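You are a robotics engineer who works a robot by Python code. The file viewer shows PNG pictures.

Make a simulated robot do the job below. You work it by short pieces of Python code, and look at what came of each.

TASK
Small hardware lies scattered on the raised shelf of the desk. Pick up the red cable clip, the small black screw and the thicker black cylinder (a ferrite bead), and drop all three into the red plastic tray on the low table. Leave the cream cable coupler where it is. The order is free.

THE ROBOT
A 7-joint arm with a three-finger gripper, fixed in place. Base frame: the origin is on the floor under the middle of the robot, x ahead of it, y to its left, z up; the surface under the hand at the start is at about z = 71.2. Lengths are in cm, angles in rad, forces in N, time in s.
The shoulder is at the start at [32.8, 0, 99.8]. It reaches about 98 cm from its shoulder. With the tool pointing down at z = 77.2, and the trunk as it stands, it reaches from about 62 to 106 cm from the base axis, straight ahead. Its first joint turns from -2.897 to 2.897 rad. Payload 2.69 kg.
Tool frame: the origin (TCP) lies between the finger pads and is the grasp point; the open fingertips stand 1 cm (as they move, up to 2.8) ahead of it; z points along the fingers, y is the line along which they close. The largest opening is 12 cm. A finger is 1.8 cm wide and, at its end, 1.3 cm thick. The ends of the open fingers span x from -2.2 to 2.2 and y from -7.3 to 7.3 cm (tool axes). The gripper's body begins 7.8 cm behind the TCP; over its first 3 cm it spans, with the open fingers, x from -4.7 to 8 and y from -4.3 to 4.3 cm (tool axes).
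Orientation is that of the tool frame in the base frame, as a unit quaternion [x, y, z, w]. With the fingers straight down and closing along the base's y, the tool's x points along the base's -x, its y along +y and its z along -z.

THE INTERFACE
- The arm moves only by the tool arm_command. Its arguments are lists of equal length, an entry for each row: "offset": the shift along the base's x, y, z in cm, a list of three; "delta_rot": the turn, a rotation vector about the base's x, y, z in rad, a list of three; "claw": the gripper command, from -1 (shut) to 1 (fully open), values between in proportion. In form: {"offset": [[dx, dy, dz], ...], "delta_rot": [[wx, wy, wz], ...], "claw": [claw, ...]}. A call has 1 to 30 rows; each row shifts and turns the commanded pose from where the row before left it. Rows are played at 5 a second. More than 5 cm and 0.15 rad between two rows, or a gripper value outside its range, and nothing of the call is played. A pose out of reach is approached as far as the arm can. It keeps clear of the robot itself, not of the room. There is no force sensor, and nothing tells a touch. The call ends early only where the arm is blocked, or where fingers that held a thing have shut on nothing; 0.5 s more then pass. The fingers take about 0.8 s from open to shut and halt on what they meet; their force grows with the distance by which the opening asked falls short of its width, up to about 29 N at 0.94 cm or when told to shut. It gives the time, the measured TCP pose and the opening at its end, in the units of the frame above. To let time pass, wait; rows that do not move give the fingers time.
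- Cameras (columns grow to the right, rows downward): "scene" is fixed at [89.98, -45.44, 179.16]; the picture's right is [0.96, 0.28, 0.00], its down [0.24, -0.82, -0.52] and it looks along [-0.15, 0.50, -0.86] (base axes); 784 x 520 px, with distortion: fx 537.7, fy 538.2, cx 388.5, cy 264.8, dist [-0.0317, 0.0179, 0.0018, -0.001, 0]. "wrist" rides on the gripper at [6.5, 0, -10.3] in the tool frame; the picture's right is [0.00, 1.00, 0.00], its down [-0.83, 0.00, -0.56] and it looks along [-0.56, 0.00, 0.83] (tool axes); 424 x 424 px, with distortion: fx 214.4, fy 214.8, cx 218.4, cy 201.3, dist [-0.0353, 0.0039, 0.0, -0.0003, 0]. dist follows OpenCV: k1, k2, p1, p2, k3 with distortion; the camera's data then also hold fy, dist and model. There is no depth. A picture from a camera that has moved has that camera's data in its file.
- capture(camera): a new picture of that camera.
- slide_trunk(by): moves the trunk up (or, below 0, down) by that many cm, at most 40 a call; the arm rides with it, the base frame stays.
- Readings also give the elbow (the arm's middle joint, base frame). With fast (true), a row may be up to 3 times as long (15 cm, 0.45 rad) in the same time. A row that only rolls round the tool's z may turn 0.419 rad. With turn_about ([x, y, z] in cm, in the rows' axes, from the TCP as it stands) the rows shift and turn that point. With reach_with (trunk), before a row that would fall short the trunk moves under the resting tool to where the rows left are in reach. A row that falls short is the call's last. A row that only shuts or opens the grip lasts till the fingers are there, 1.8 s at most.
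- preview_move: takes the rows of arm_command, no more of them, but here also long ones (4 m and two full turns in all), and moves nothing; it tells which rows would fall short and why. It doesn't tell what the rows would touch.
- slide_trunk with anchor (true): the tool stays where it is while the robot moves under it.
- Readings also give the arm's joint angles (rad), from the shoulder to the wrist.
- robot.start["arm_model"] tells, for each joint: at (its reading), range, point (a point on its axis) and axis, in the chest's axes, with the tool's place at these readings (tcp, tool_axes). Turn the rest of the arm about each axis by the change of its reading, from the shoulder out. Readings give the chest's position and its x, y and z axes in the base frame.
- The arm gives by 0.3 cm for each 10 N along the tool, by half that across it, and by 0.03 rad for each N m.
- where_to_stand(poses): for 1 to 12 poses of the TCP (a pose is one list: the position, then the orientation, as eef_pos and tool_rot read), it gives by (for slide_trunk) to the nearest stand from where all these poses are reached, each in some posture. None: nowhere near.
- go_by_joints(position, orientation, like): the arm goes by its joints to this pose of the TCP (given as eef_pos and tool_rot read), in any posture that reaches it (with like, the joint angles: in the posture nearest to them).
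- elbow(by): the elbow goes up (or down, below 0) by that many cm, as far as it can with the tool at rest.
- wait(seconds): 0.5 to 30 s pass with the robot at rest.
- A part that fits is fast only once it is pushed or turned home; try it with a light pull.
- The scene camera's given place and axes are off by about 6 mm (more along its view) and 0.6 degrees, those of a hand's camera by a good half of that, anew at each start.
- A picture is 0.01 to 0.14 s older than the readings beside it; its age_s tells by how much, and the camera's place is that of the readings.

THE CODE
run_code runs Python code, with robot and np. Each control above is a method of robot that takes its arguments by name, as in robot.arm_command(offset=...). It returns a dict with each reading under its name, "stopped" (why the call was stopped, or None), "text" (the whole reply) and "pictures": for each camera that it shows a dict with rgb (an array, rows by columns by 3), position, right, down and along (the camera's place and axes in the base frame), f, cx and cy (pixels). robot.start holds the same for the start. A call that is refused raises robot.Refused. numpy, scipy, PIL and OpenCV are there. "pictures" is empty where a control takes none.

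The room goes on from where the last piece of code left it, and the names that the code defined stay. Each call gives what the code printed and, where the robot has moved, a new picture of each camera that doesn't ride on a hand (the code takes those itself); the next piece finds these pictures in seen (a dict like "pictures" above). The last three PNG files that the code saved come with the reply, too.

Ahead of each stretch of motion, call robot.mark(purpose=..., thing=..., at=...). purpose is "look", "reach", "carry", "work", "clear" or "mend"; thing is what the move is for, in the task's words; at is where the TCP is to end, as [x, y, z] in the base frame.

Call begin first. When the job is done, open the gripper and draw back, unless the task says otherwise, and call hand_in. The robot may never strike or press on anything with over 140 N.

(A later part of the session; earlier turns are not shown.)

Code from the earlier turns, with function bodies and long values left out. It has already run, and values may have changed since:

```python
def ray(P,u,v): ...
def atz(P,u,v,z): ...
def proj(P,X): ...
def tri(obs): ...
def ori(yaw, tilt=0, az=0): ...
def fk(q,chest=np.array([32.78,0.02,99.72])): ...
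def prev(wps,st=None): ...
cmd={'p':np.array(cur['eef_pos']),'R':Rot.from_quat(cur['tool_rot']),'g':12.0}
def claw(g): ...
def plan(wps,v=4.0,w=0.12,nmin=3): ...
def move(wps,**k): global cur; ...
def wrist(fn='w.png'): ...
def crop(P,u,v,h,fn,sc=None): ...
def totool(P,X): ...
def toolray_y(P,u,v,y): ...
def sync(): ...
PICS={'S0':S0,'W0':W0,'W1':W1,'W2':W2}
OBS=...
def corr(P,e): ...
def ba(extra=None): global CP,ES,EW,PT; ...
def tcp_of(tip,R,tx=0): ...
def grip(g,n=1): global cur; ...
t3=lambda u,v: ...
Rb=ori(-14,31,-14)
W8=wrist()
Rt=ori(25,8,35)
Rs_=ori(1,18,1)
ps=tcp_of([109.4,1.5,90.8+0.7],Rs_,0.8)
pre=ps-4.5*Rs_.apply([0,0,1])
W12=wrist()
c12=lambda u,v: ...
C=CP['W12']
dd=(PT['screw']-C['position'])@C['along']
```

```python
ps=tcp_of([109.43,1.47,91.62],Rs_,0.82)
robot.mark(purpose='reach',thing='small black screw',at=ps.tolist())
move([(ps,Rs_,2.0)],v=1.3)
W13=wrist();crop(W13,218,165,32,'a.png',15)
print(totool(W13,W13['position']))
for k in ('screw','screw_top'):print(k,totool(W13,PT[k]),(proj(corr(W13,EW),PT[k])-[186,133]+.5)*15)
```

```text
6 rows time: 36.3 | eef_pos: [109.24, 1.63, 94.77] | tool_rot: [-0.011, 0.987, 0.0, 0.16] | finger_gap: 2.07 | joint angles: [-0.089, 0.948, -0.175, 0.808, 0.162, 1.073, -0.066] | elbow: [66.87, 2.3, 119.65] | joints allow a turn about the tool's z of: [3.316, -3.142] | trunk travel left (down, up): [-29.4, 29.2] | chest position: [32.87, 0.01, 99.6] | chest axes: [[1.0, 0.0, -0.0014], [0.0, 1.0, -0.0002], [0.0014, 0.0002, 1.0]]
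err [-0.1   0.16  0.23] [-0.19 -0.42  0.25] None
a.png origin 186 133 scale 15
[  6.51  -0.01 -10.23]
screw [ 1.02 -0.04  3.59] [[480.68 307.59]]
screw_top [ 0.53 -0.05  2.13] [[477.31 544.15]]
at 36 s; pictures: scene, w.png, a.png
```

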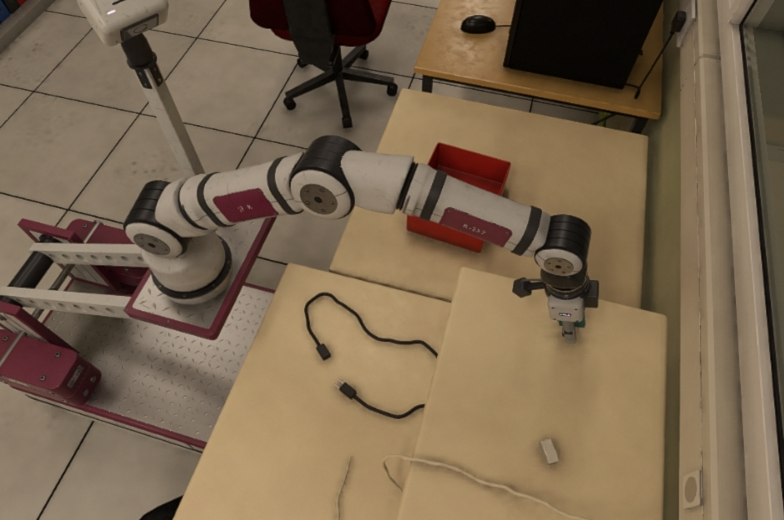

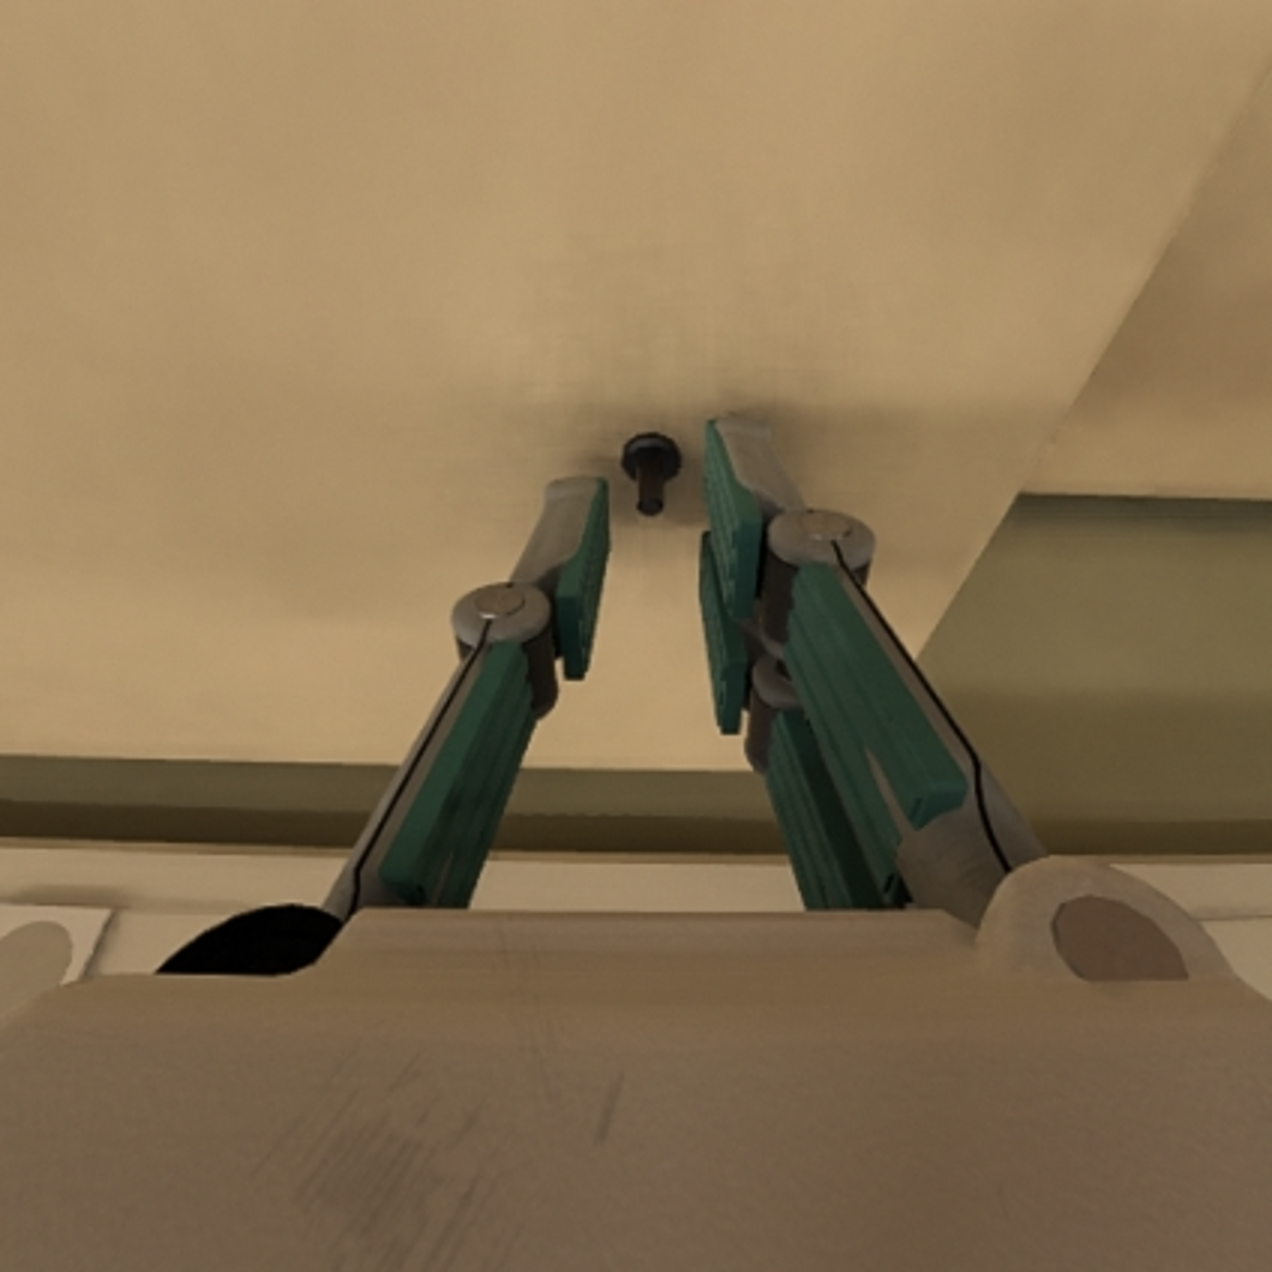

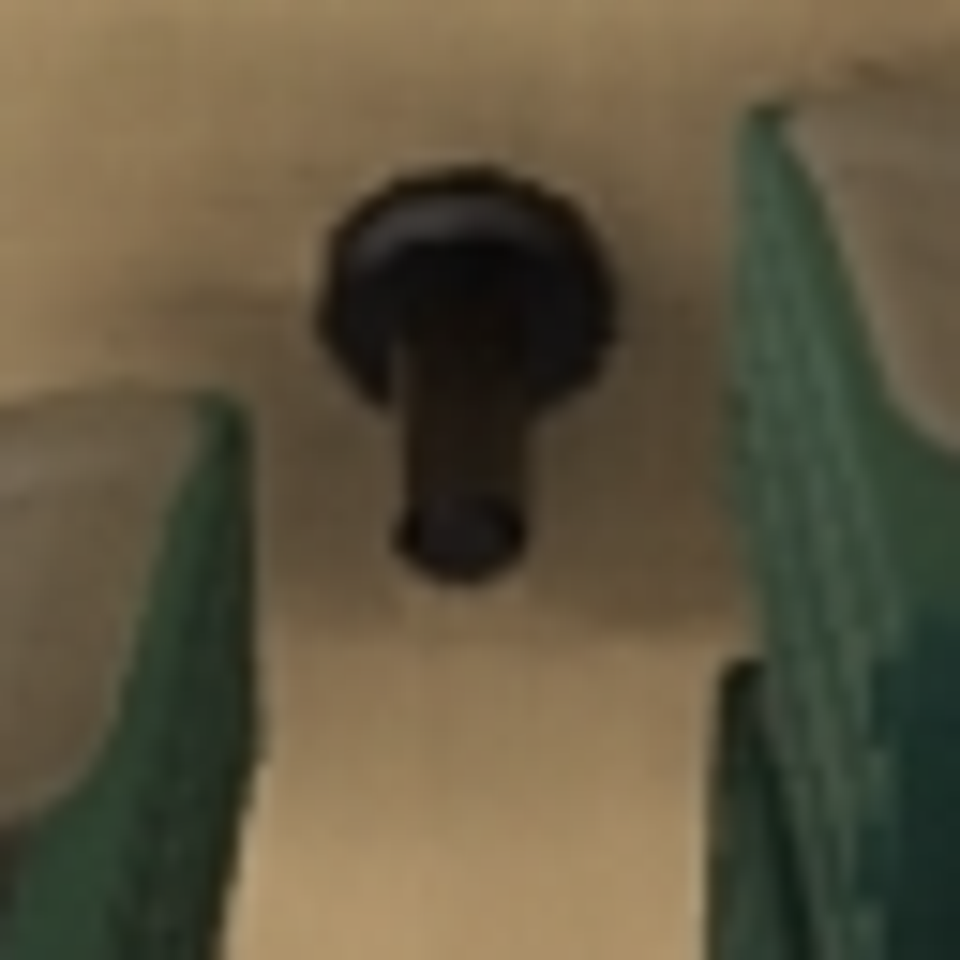

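```python
o=[0.04,-0.08,-0.15]
cur=robot.arm_command(offset=[o,[0,0,0]],delta_rot=[[0,0,0]]*2,claw=[claw(1.6),-1]);cmd['p']=cmd['p']+o;cmd['g']=0
print(cur['text'],cur['stopped'])
W14=wrist();crop(W14,218,165,32,'a.png',15)
```

```text
time: 37.1
eef_pos: [109.21, 1.48, 94.44]
tool_rot: [-0.011, 0.987, 0.0, 0.159]
finger_gap: 0.6
joint angles: [-0.087, 0.949, -0.173, 0.808, 0.162, 1.072, -0.068]
elbow: [66.81, 2.58, 119.29]
joints allow a turn about the tool's z of: [3.316, -3.142]
trunk travel left (down, up): [-29.4, 29.2]
chest position: [32.87, 0.02, 99.6]
chest axes: [[1.0, 0.0, -0.0014], [0.0, 1.0, -0.0003], [0.0014, 0.0003, 1.0]] None
a.png origin 186 133 scale 15
at 37 s; pictures: scene, w.png, a.png
```

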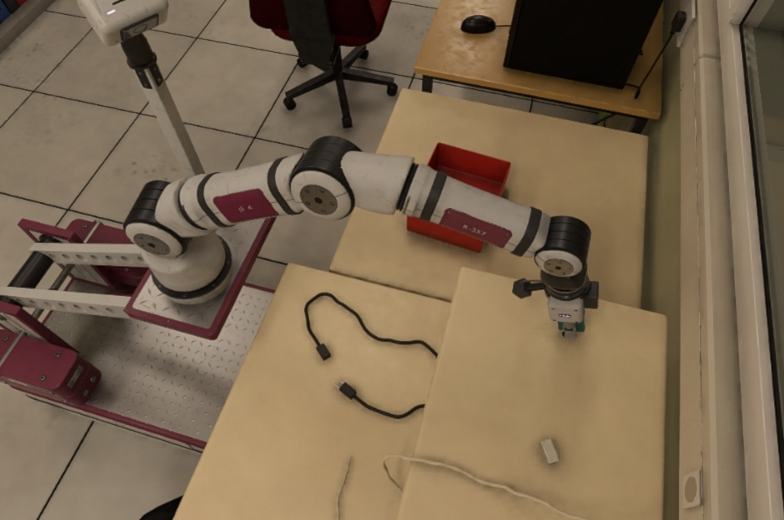

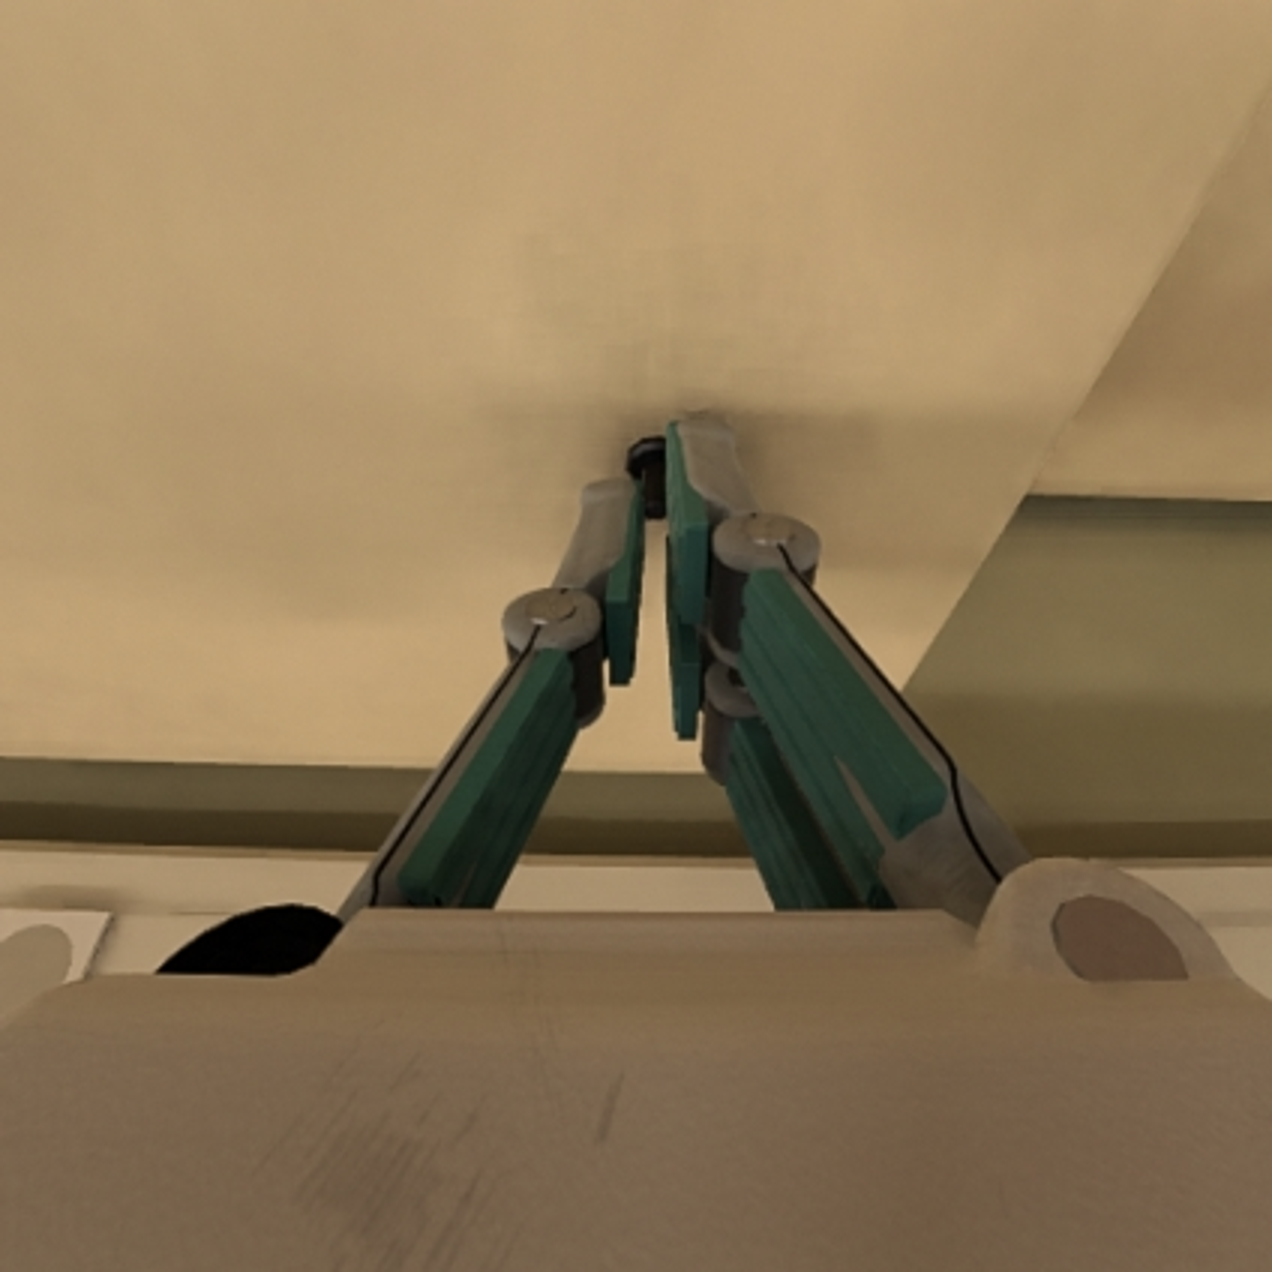

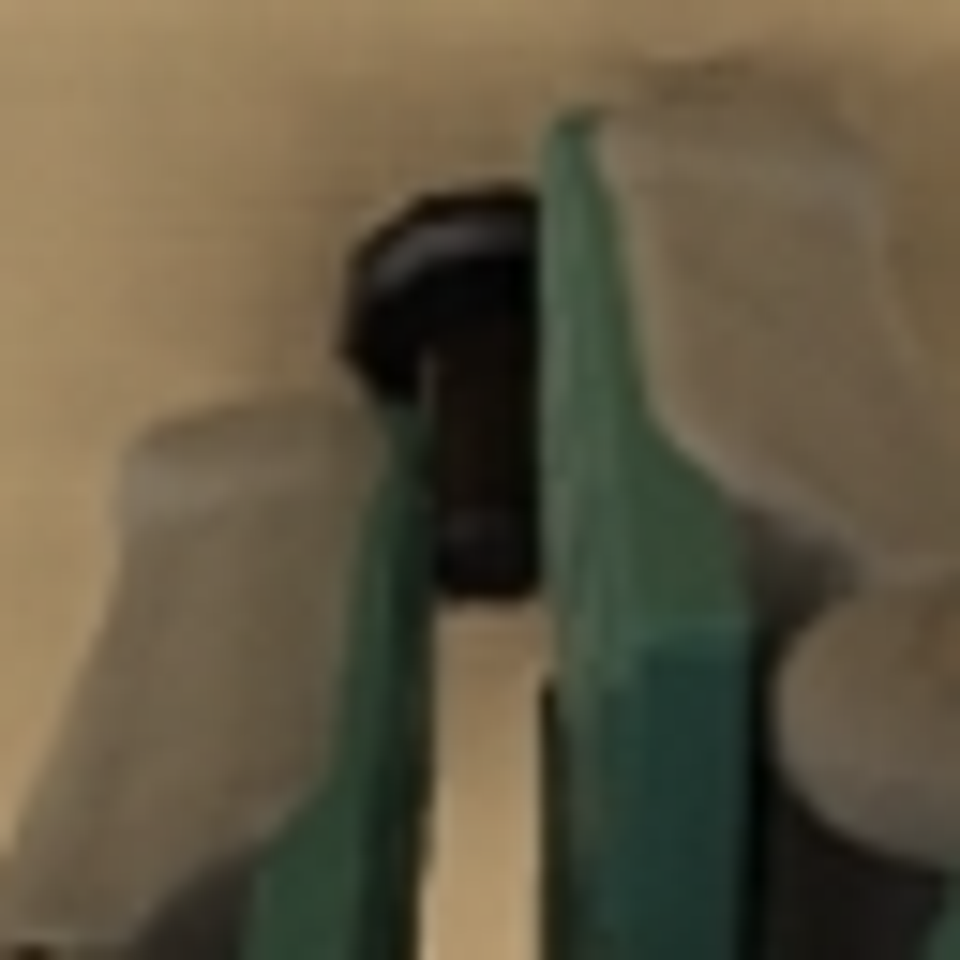

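```python
robot.mark(purpose='carry',thing='small black screw',at=[86.0,46.0,74.2])
move([([107.6,2.2,99],Rs_,0),([97,20,98.5],ori(12,13,18),0),([88,40,91],ori(22,9,33),0),([86,45.5,83],Rt,0),([86,46,74.2],Rt,0)],v=3.7)
W15=wrist()
```

```text
21 rows time: 42.3 | eef_pos: [86.1, 46.13, 74.1] | tool_rot: [-0.217, 0.974, 0.026, 0.066] | finger_gap: 0.6 | joint angles: [-0.752, 1.086, -0.072, 1.105, 0.063, 0.813, 0.246] | elbow: [59.59, 24.71, 114.58] | joints allow a turn about the tool's z of: [3.142, -3.665] | trunk travel left (down, up): [-29.4, 29.2] | chest position: [32.96, 0.17, 99.61] | chest axes: [[1.0, 0.0, -0.0013], [0.0, 1.0, -0.0011], [0.0013, 0.0011, 1.0]]
err [ 0.1   0.13 -0.1 ] [-0.05 -0.19  0.11] None
at 42 s; pictures: scene, w.png
```

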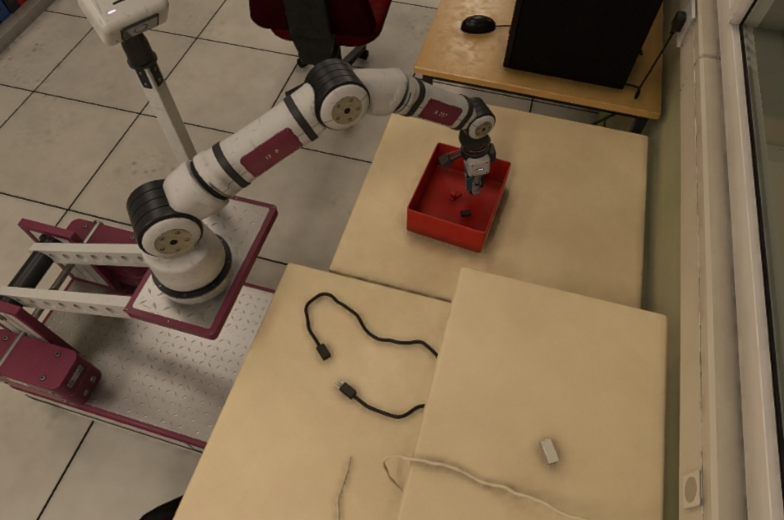

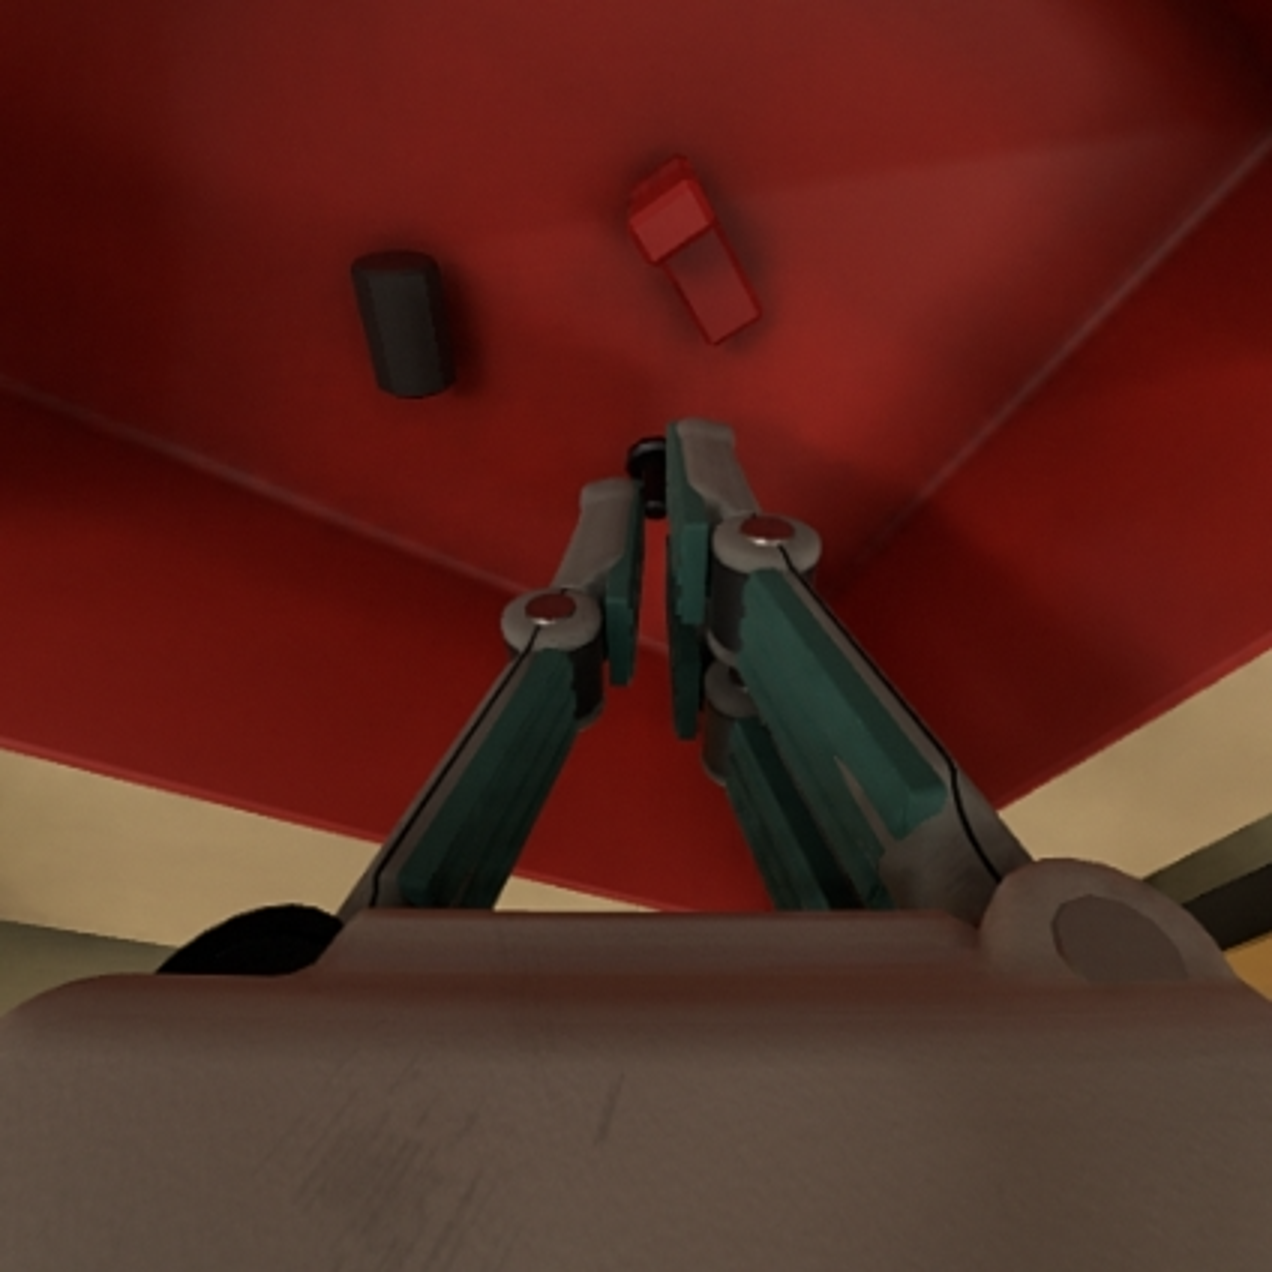

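```python
robot.mark(purpose='clear',thing='small black screw',at=[78,41,94])
grip(4.0)
move([([84.6,45,83],Rt,4.0),([78,41,94],Rt,12.0)])
W16=wrist()
S1=robot.capture(camera='scene')['pictures']['scene'];crop(S1,460,197,62,'a.png')
```

```text
time: 43.1 | eef_pos: [86.11, 46.08, 74.06] | tool_rot: [-0.217, 0.974, 0.026, 0.065] | finger_gap: 3.99 | joint angles: [-0.752, 1.086, -0.072, 1.103, 0.063, 0.815, 0.246] | elbow: [59.59, 24.71, 114.58] | joints allow a turn about the tool's z of: [3.142, -3.665] | trunk travel left (down, up): [-29.4, 29.2] | chest position: [32.96, 0.17, 99.6] | chest axes: [[1.0, 0.0, -0.0013], [0.0, 1.0, -0.0011], [0.0013, 0.0011, 1.0]] None
err [ 0.11  0.08 -0.14]
8 rows time: 45.1 | eef_pos: [78.08, 41.01, 94.11] | tool_rot: [-0.217, 0.974, 0.026, 0.065] | finger_gap: 11.99 | joint angles: [-0.82, 0.595, -0.115, 1.456, 0.054, 0.955, 0.264] | elbow: [50.18, 18.24, 130.0] | joints allow a turn about the tool's z of: [3.316, -3.84] | trunk travel left (down, up): [-29.4, 29.2] | chest position: [32.95, 0.15, 99.61] | chest axes: [[1.0, 0.0, -0.0011], [0.0, 1.0, -0.0009], [0.0011, 0.0009, 1.0]]
err [0.08 0.01 0.11] [-0.07 -0.08  0.11] None
a.png origin 398 135 scale 8
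at 45 s; pictures: scene, w.png, a.png
```

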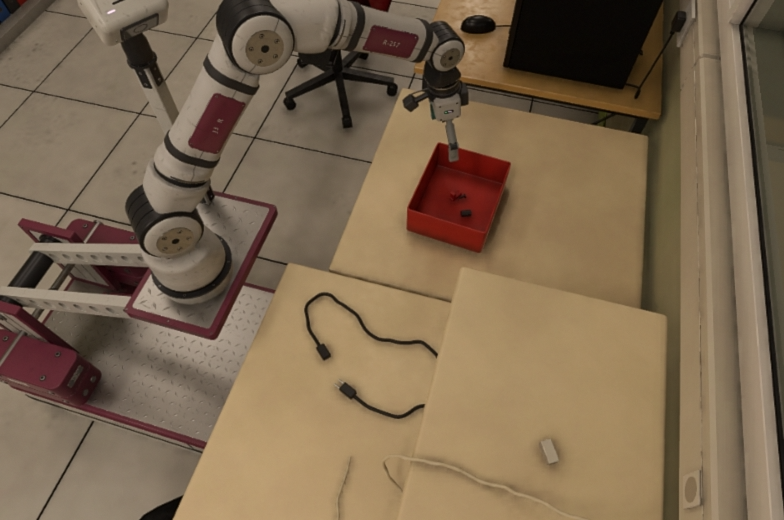

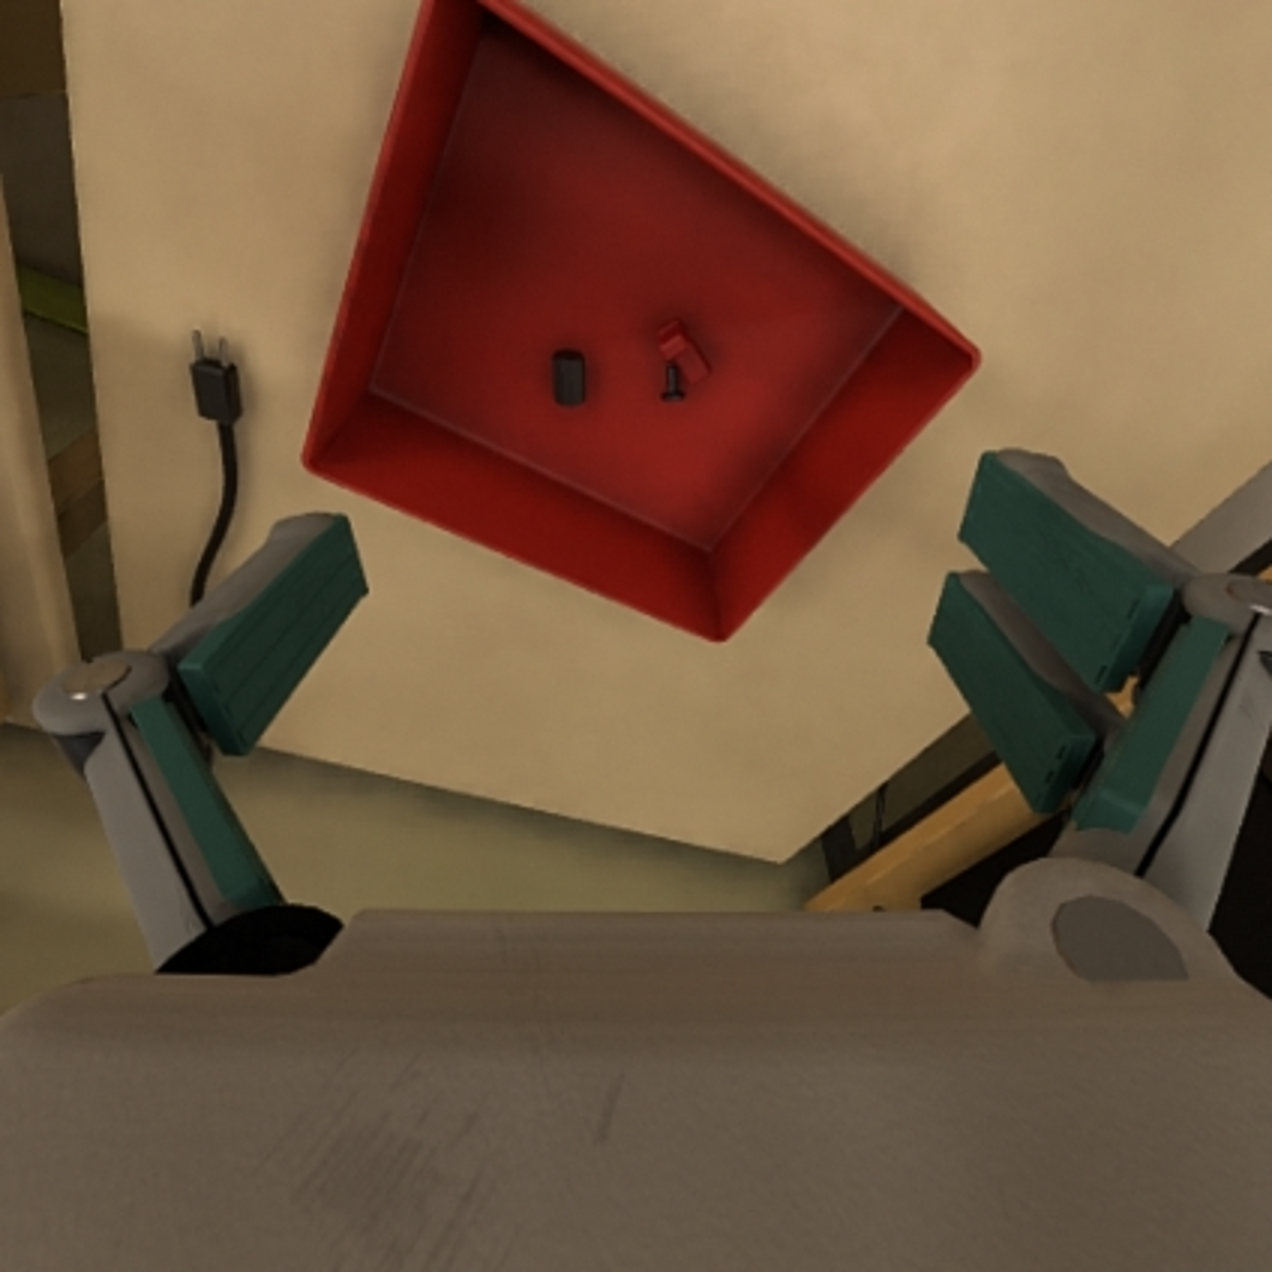

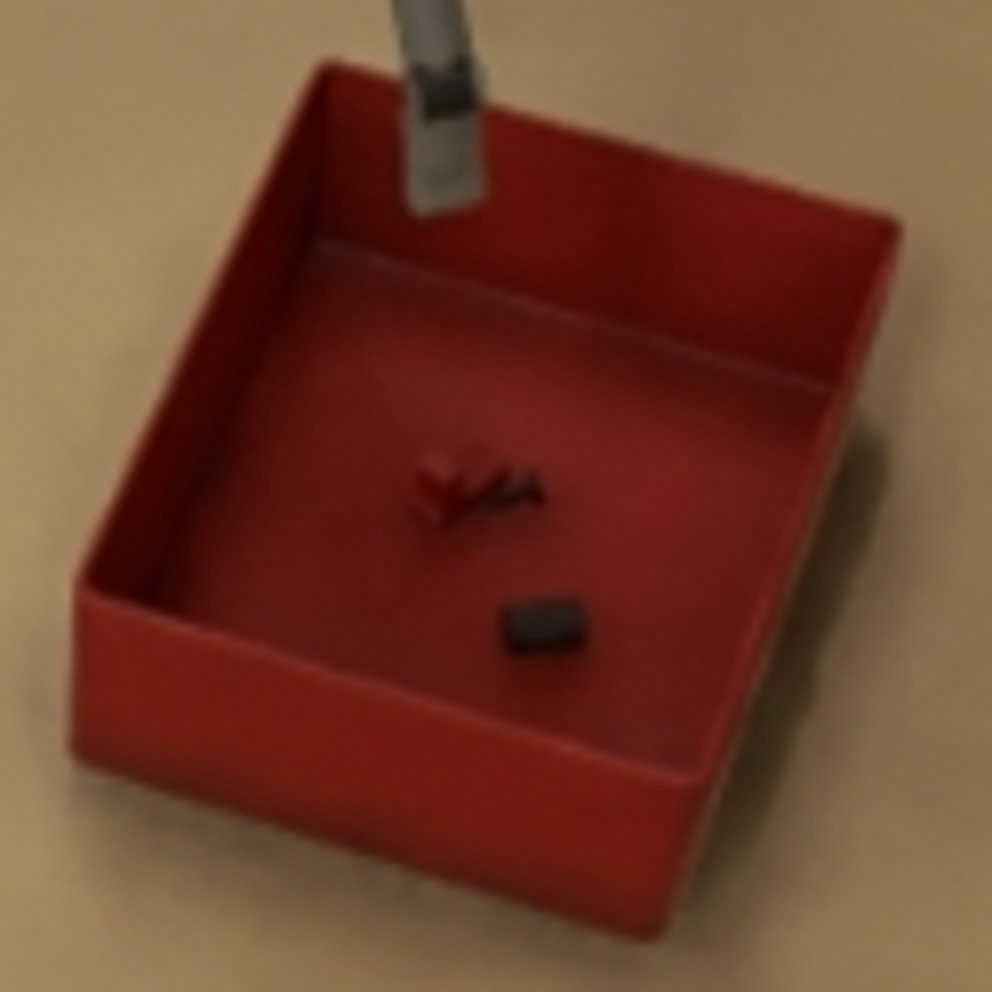

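Request:
hand_in()

```text
Handed in.
```

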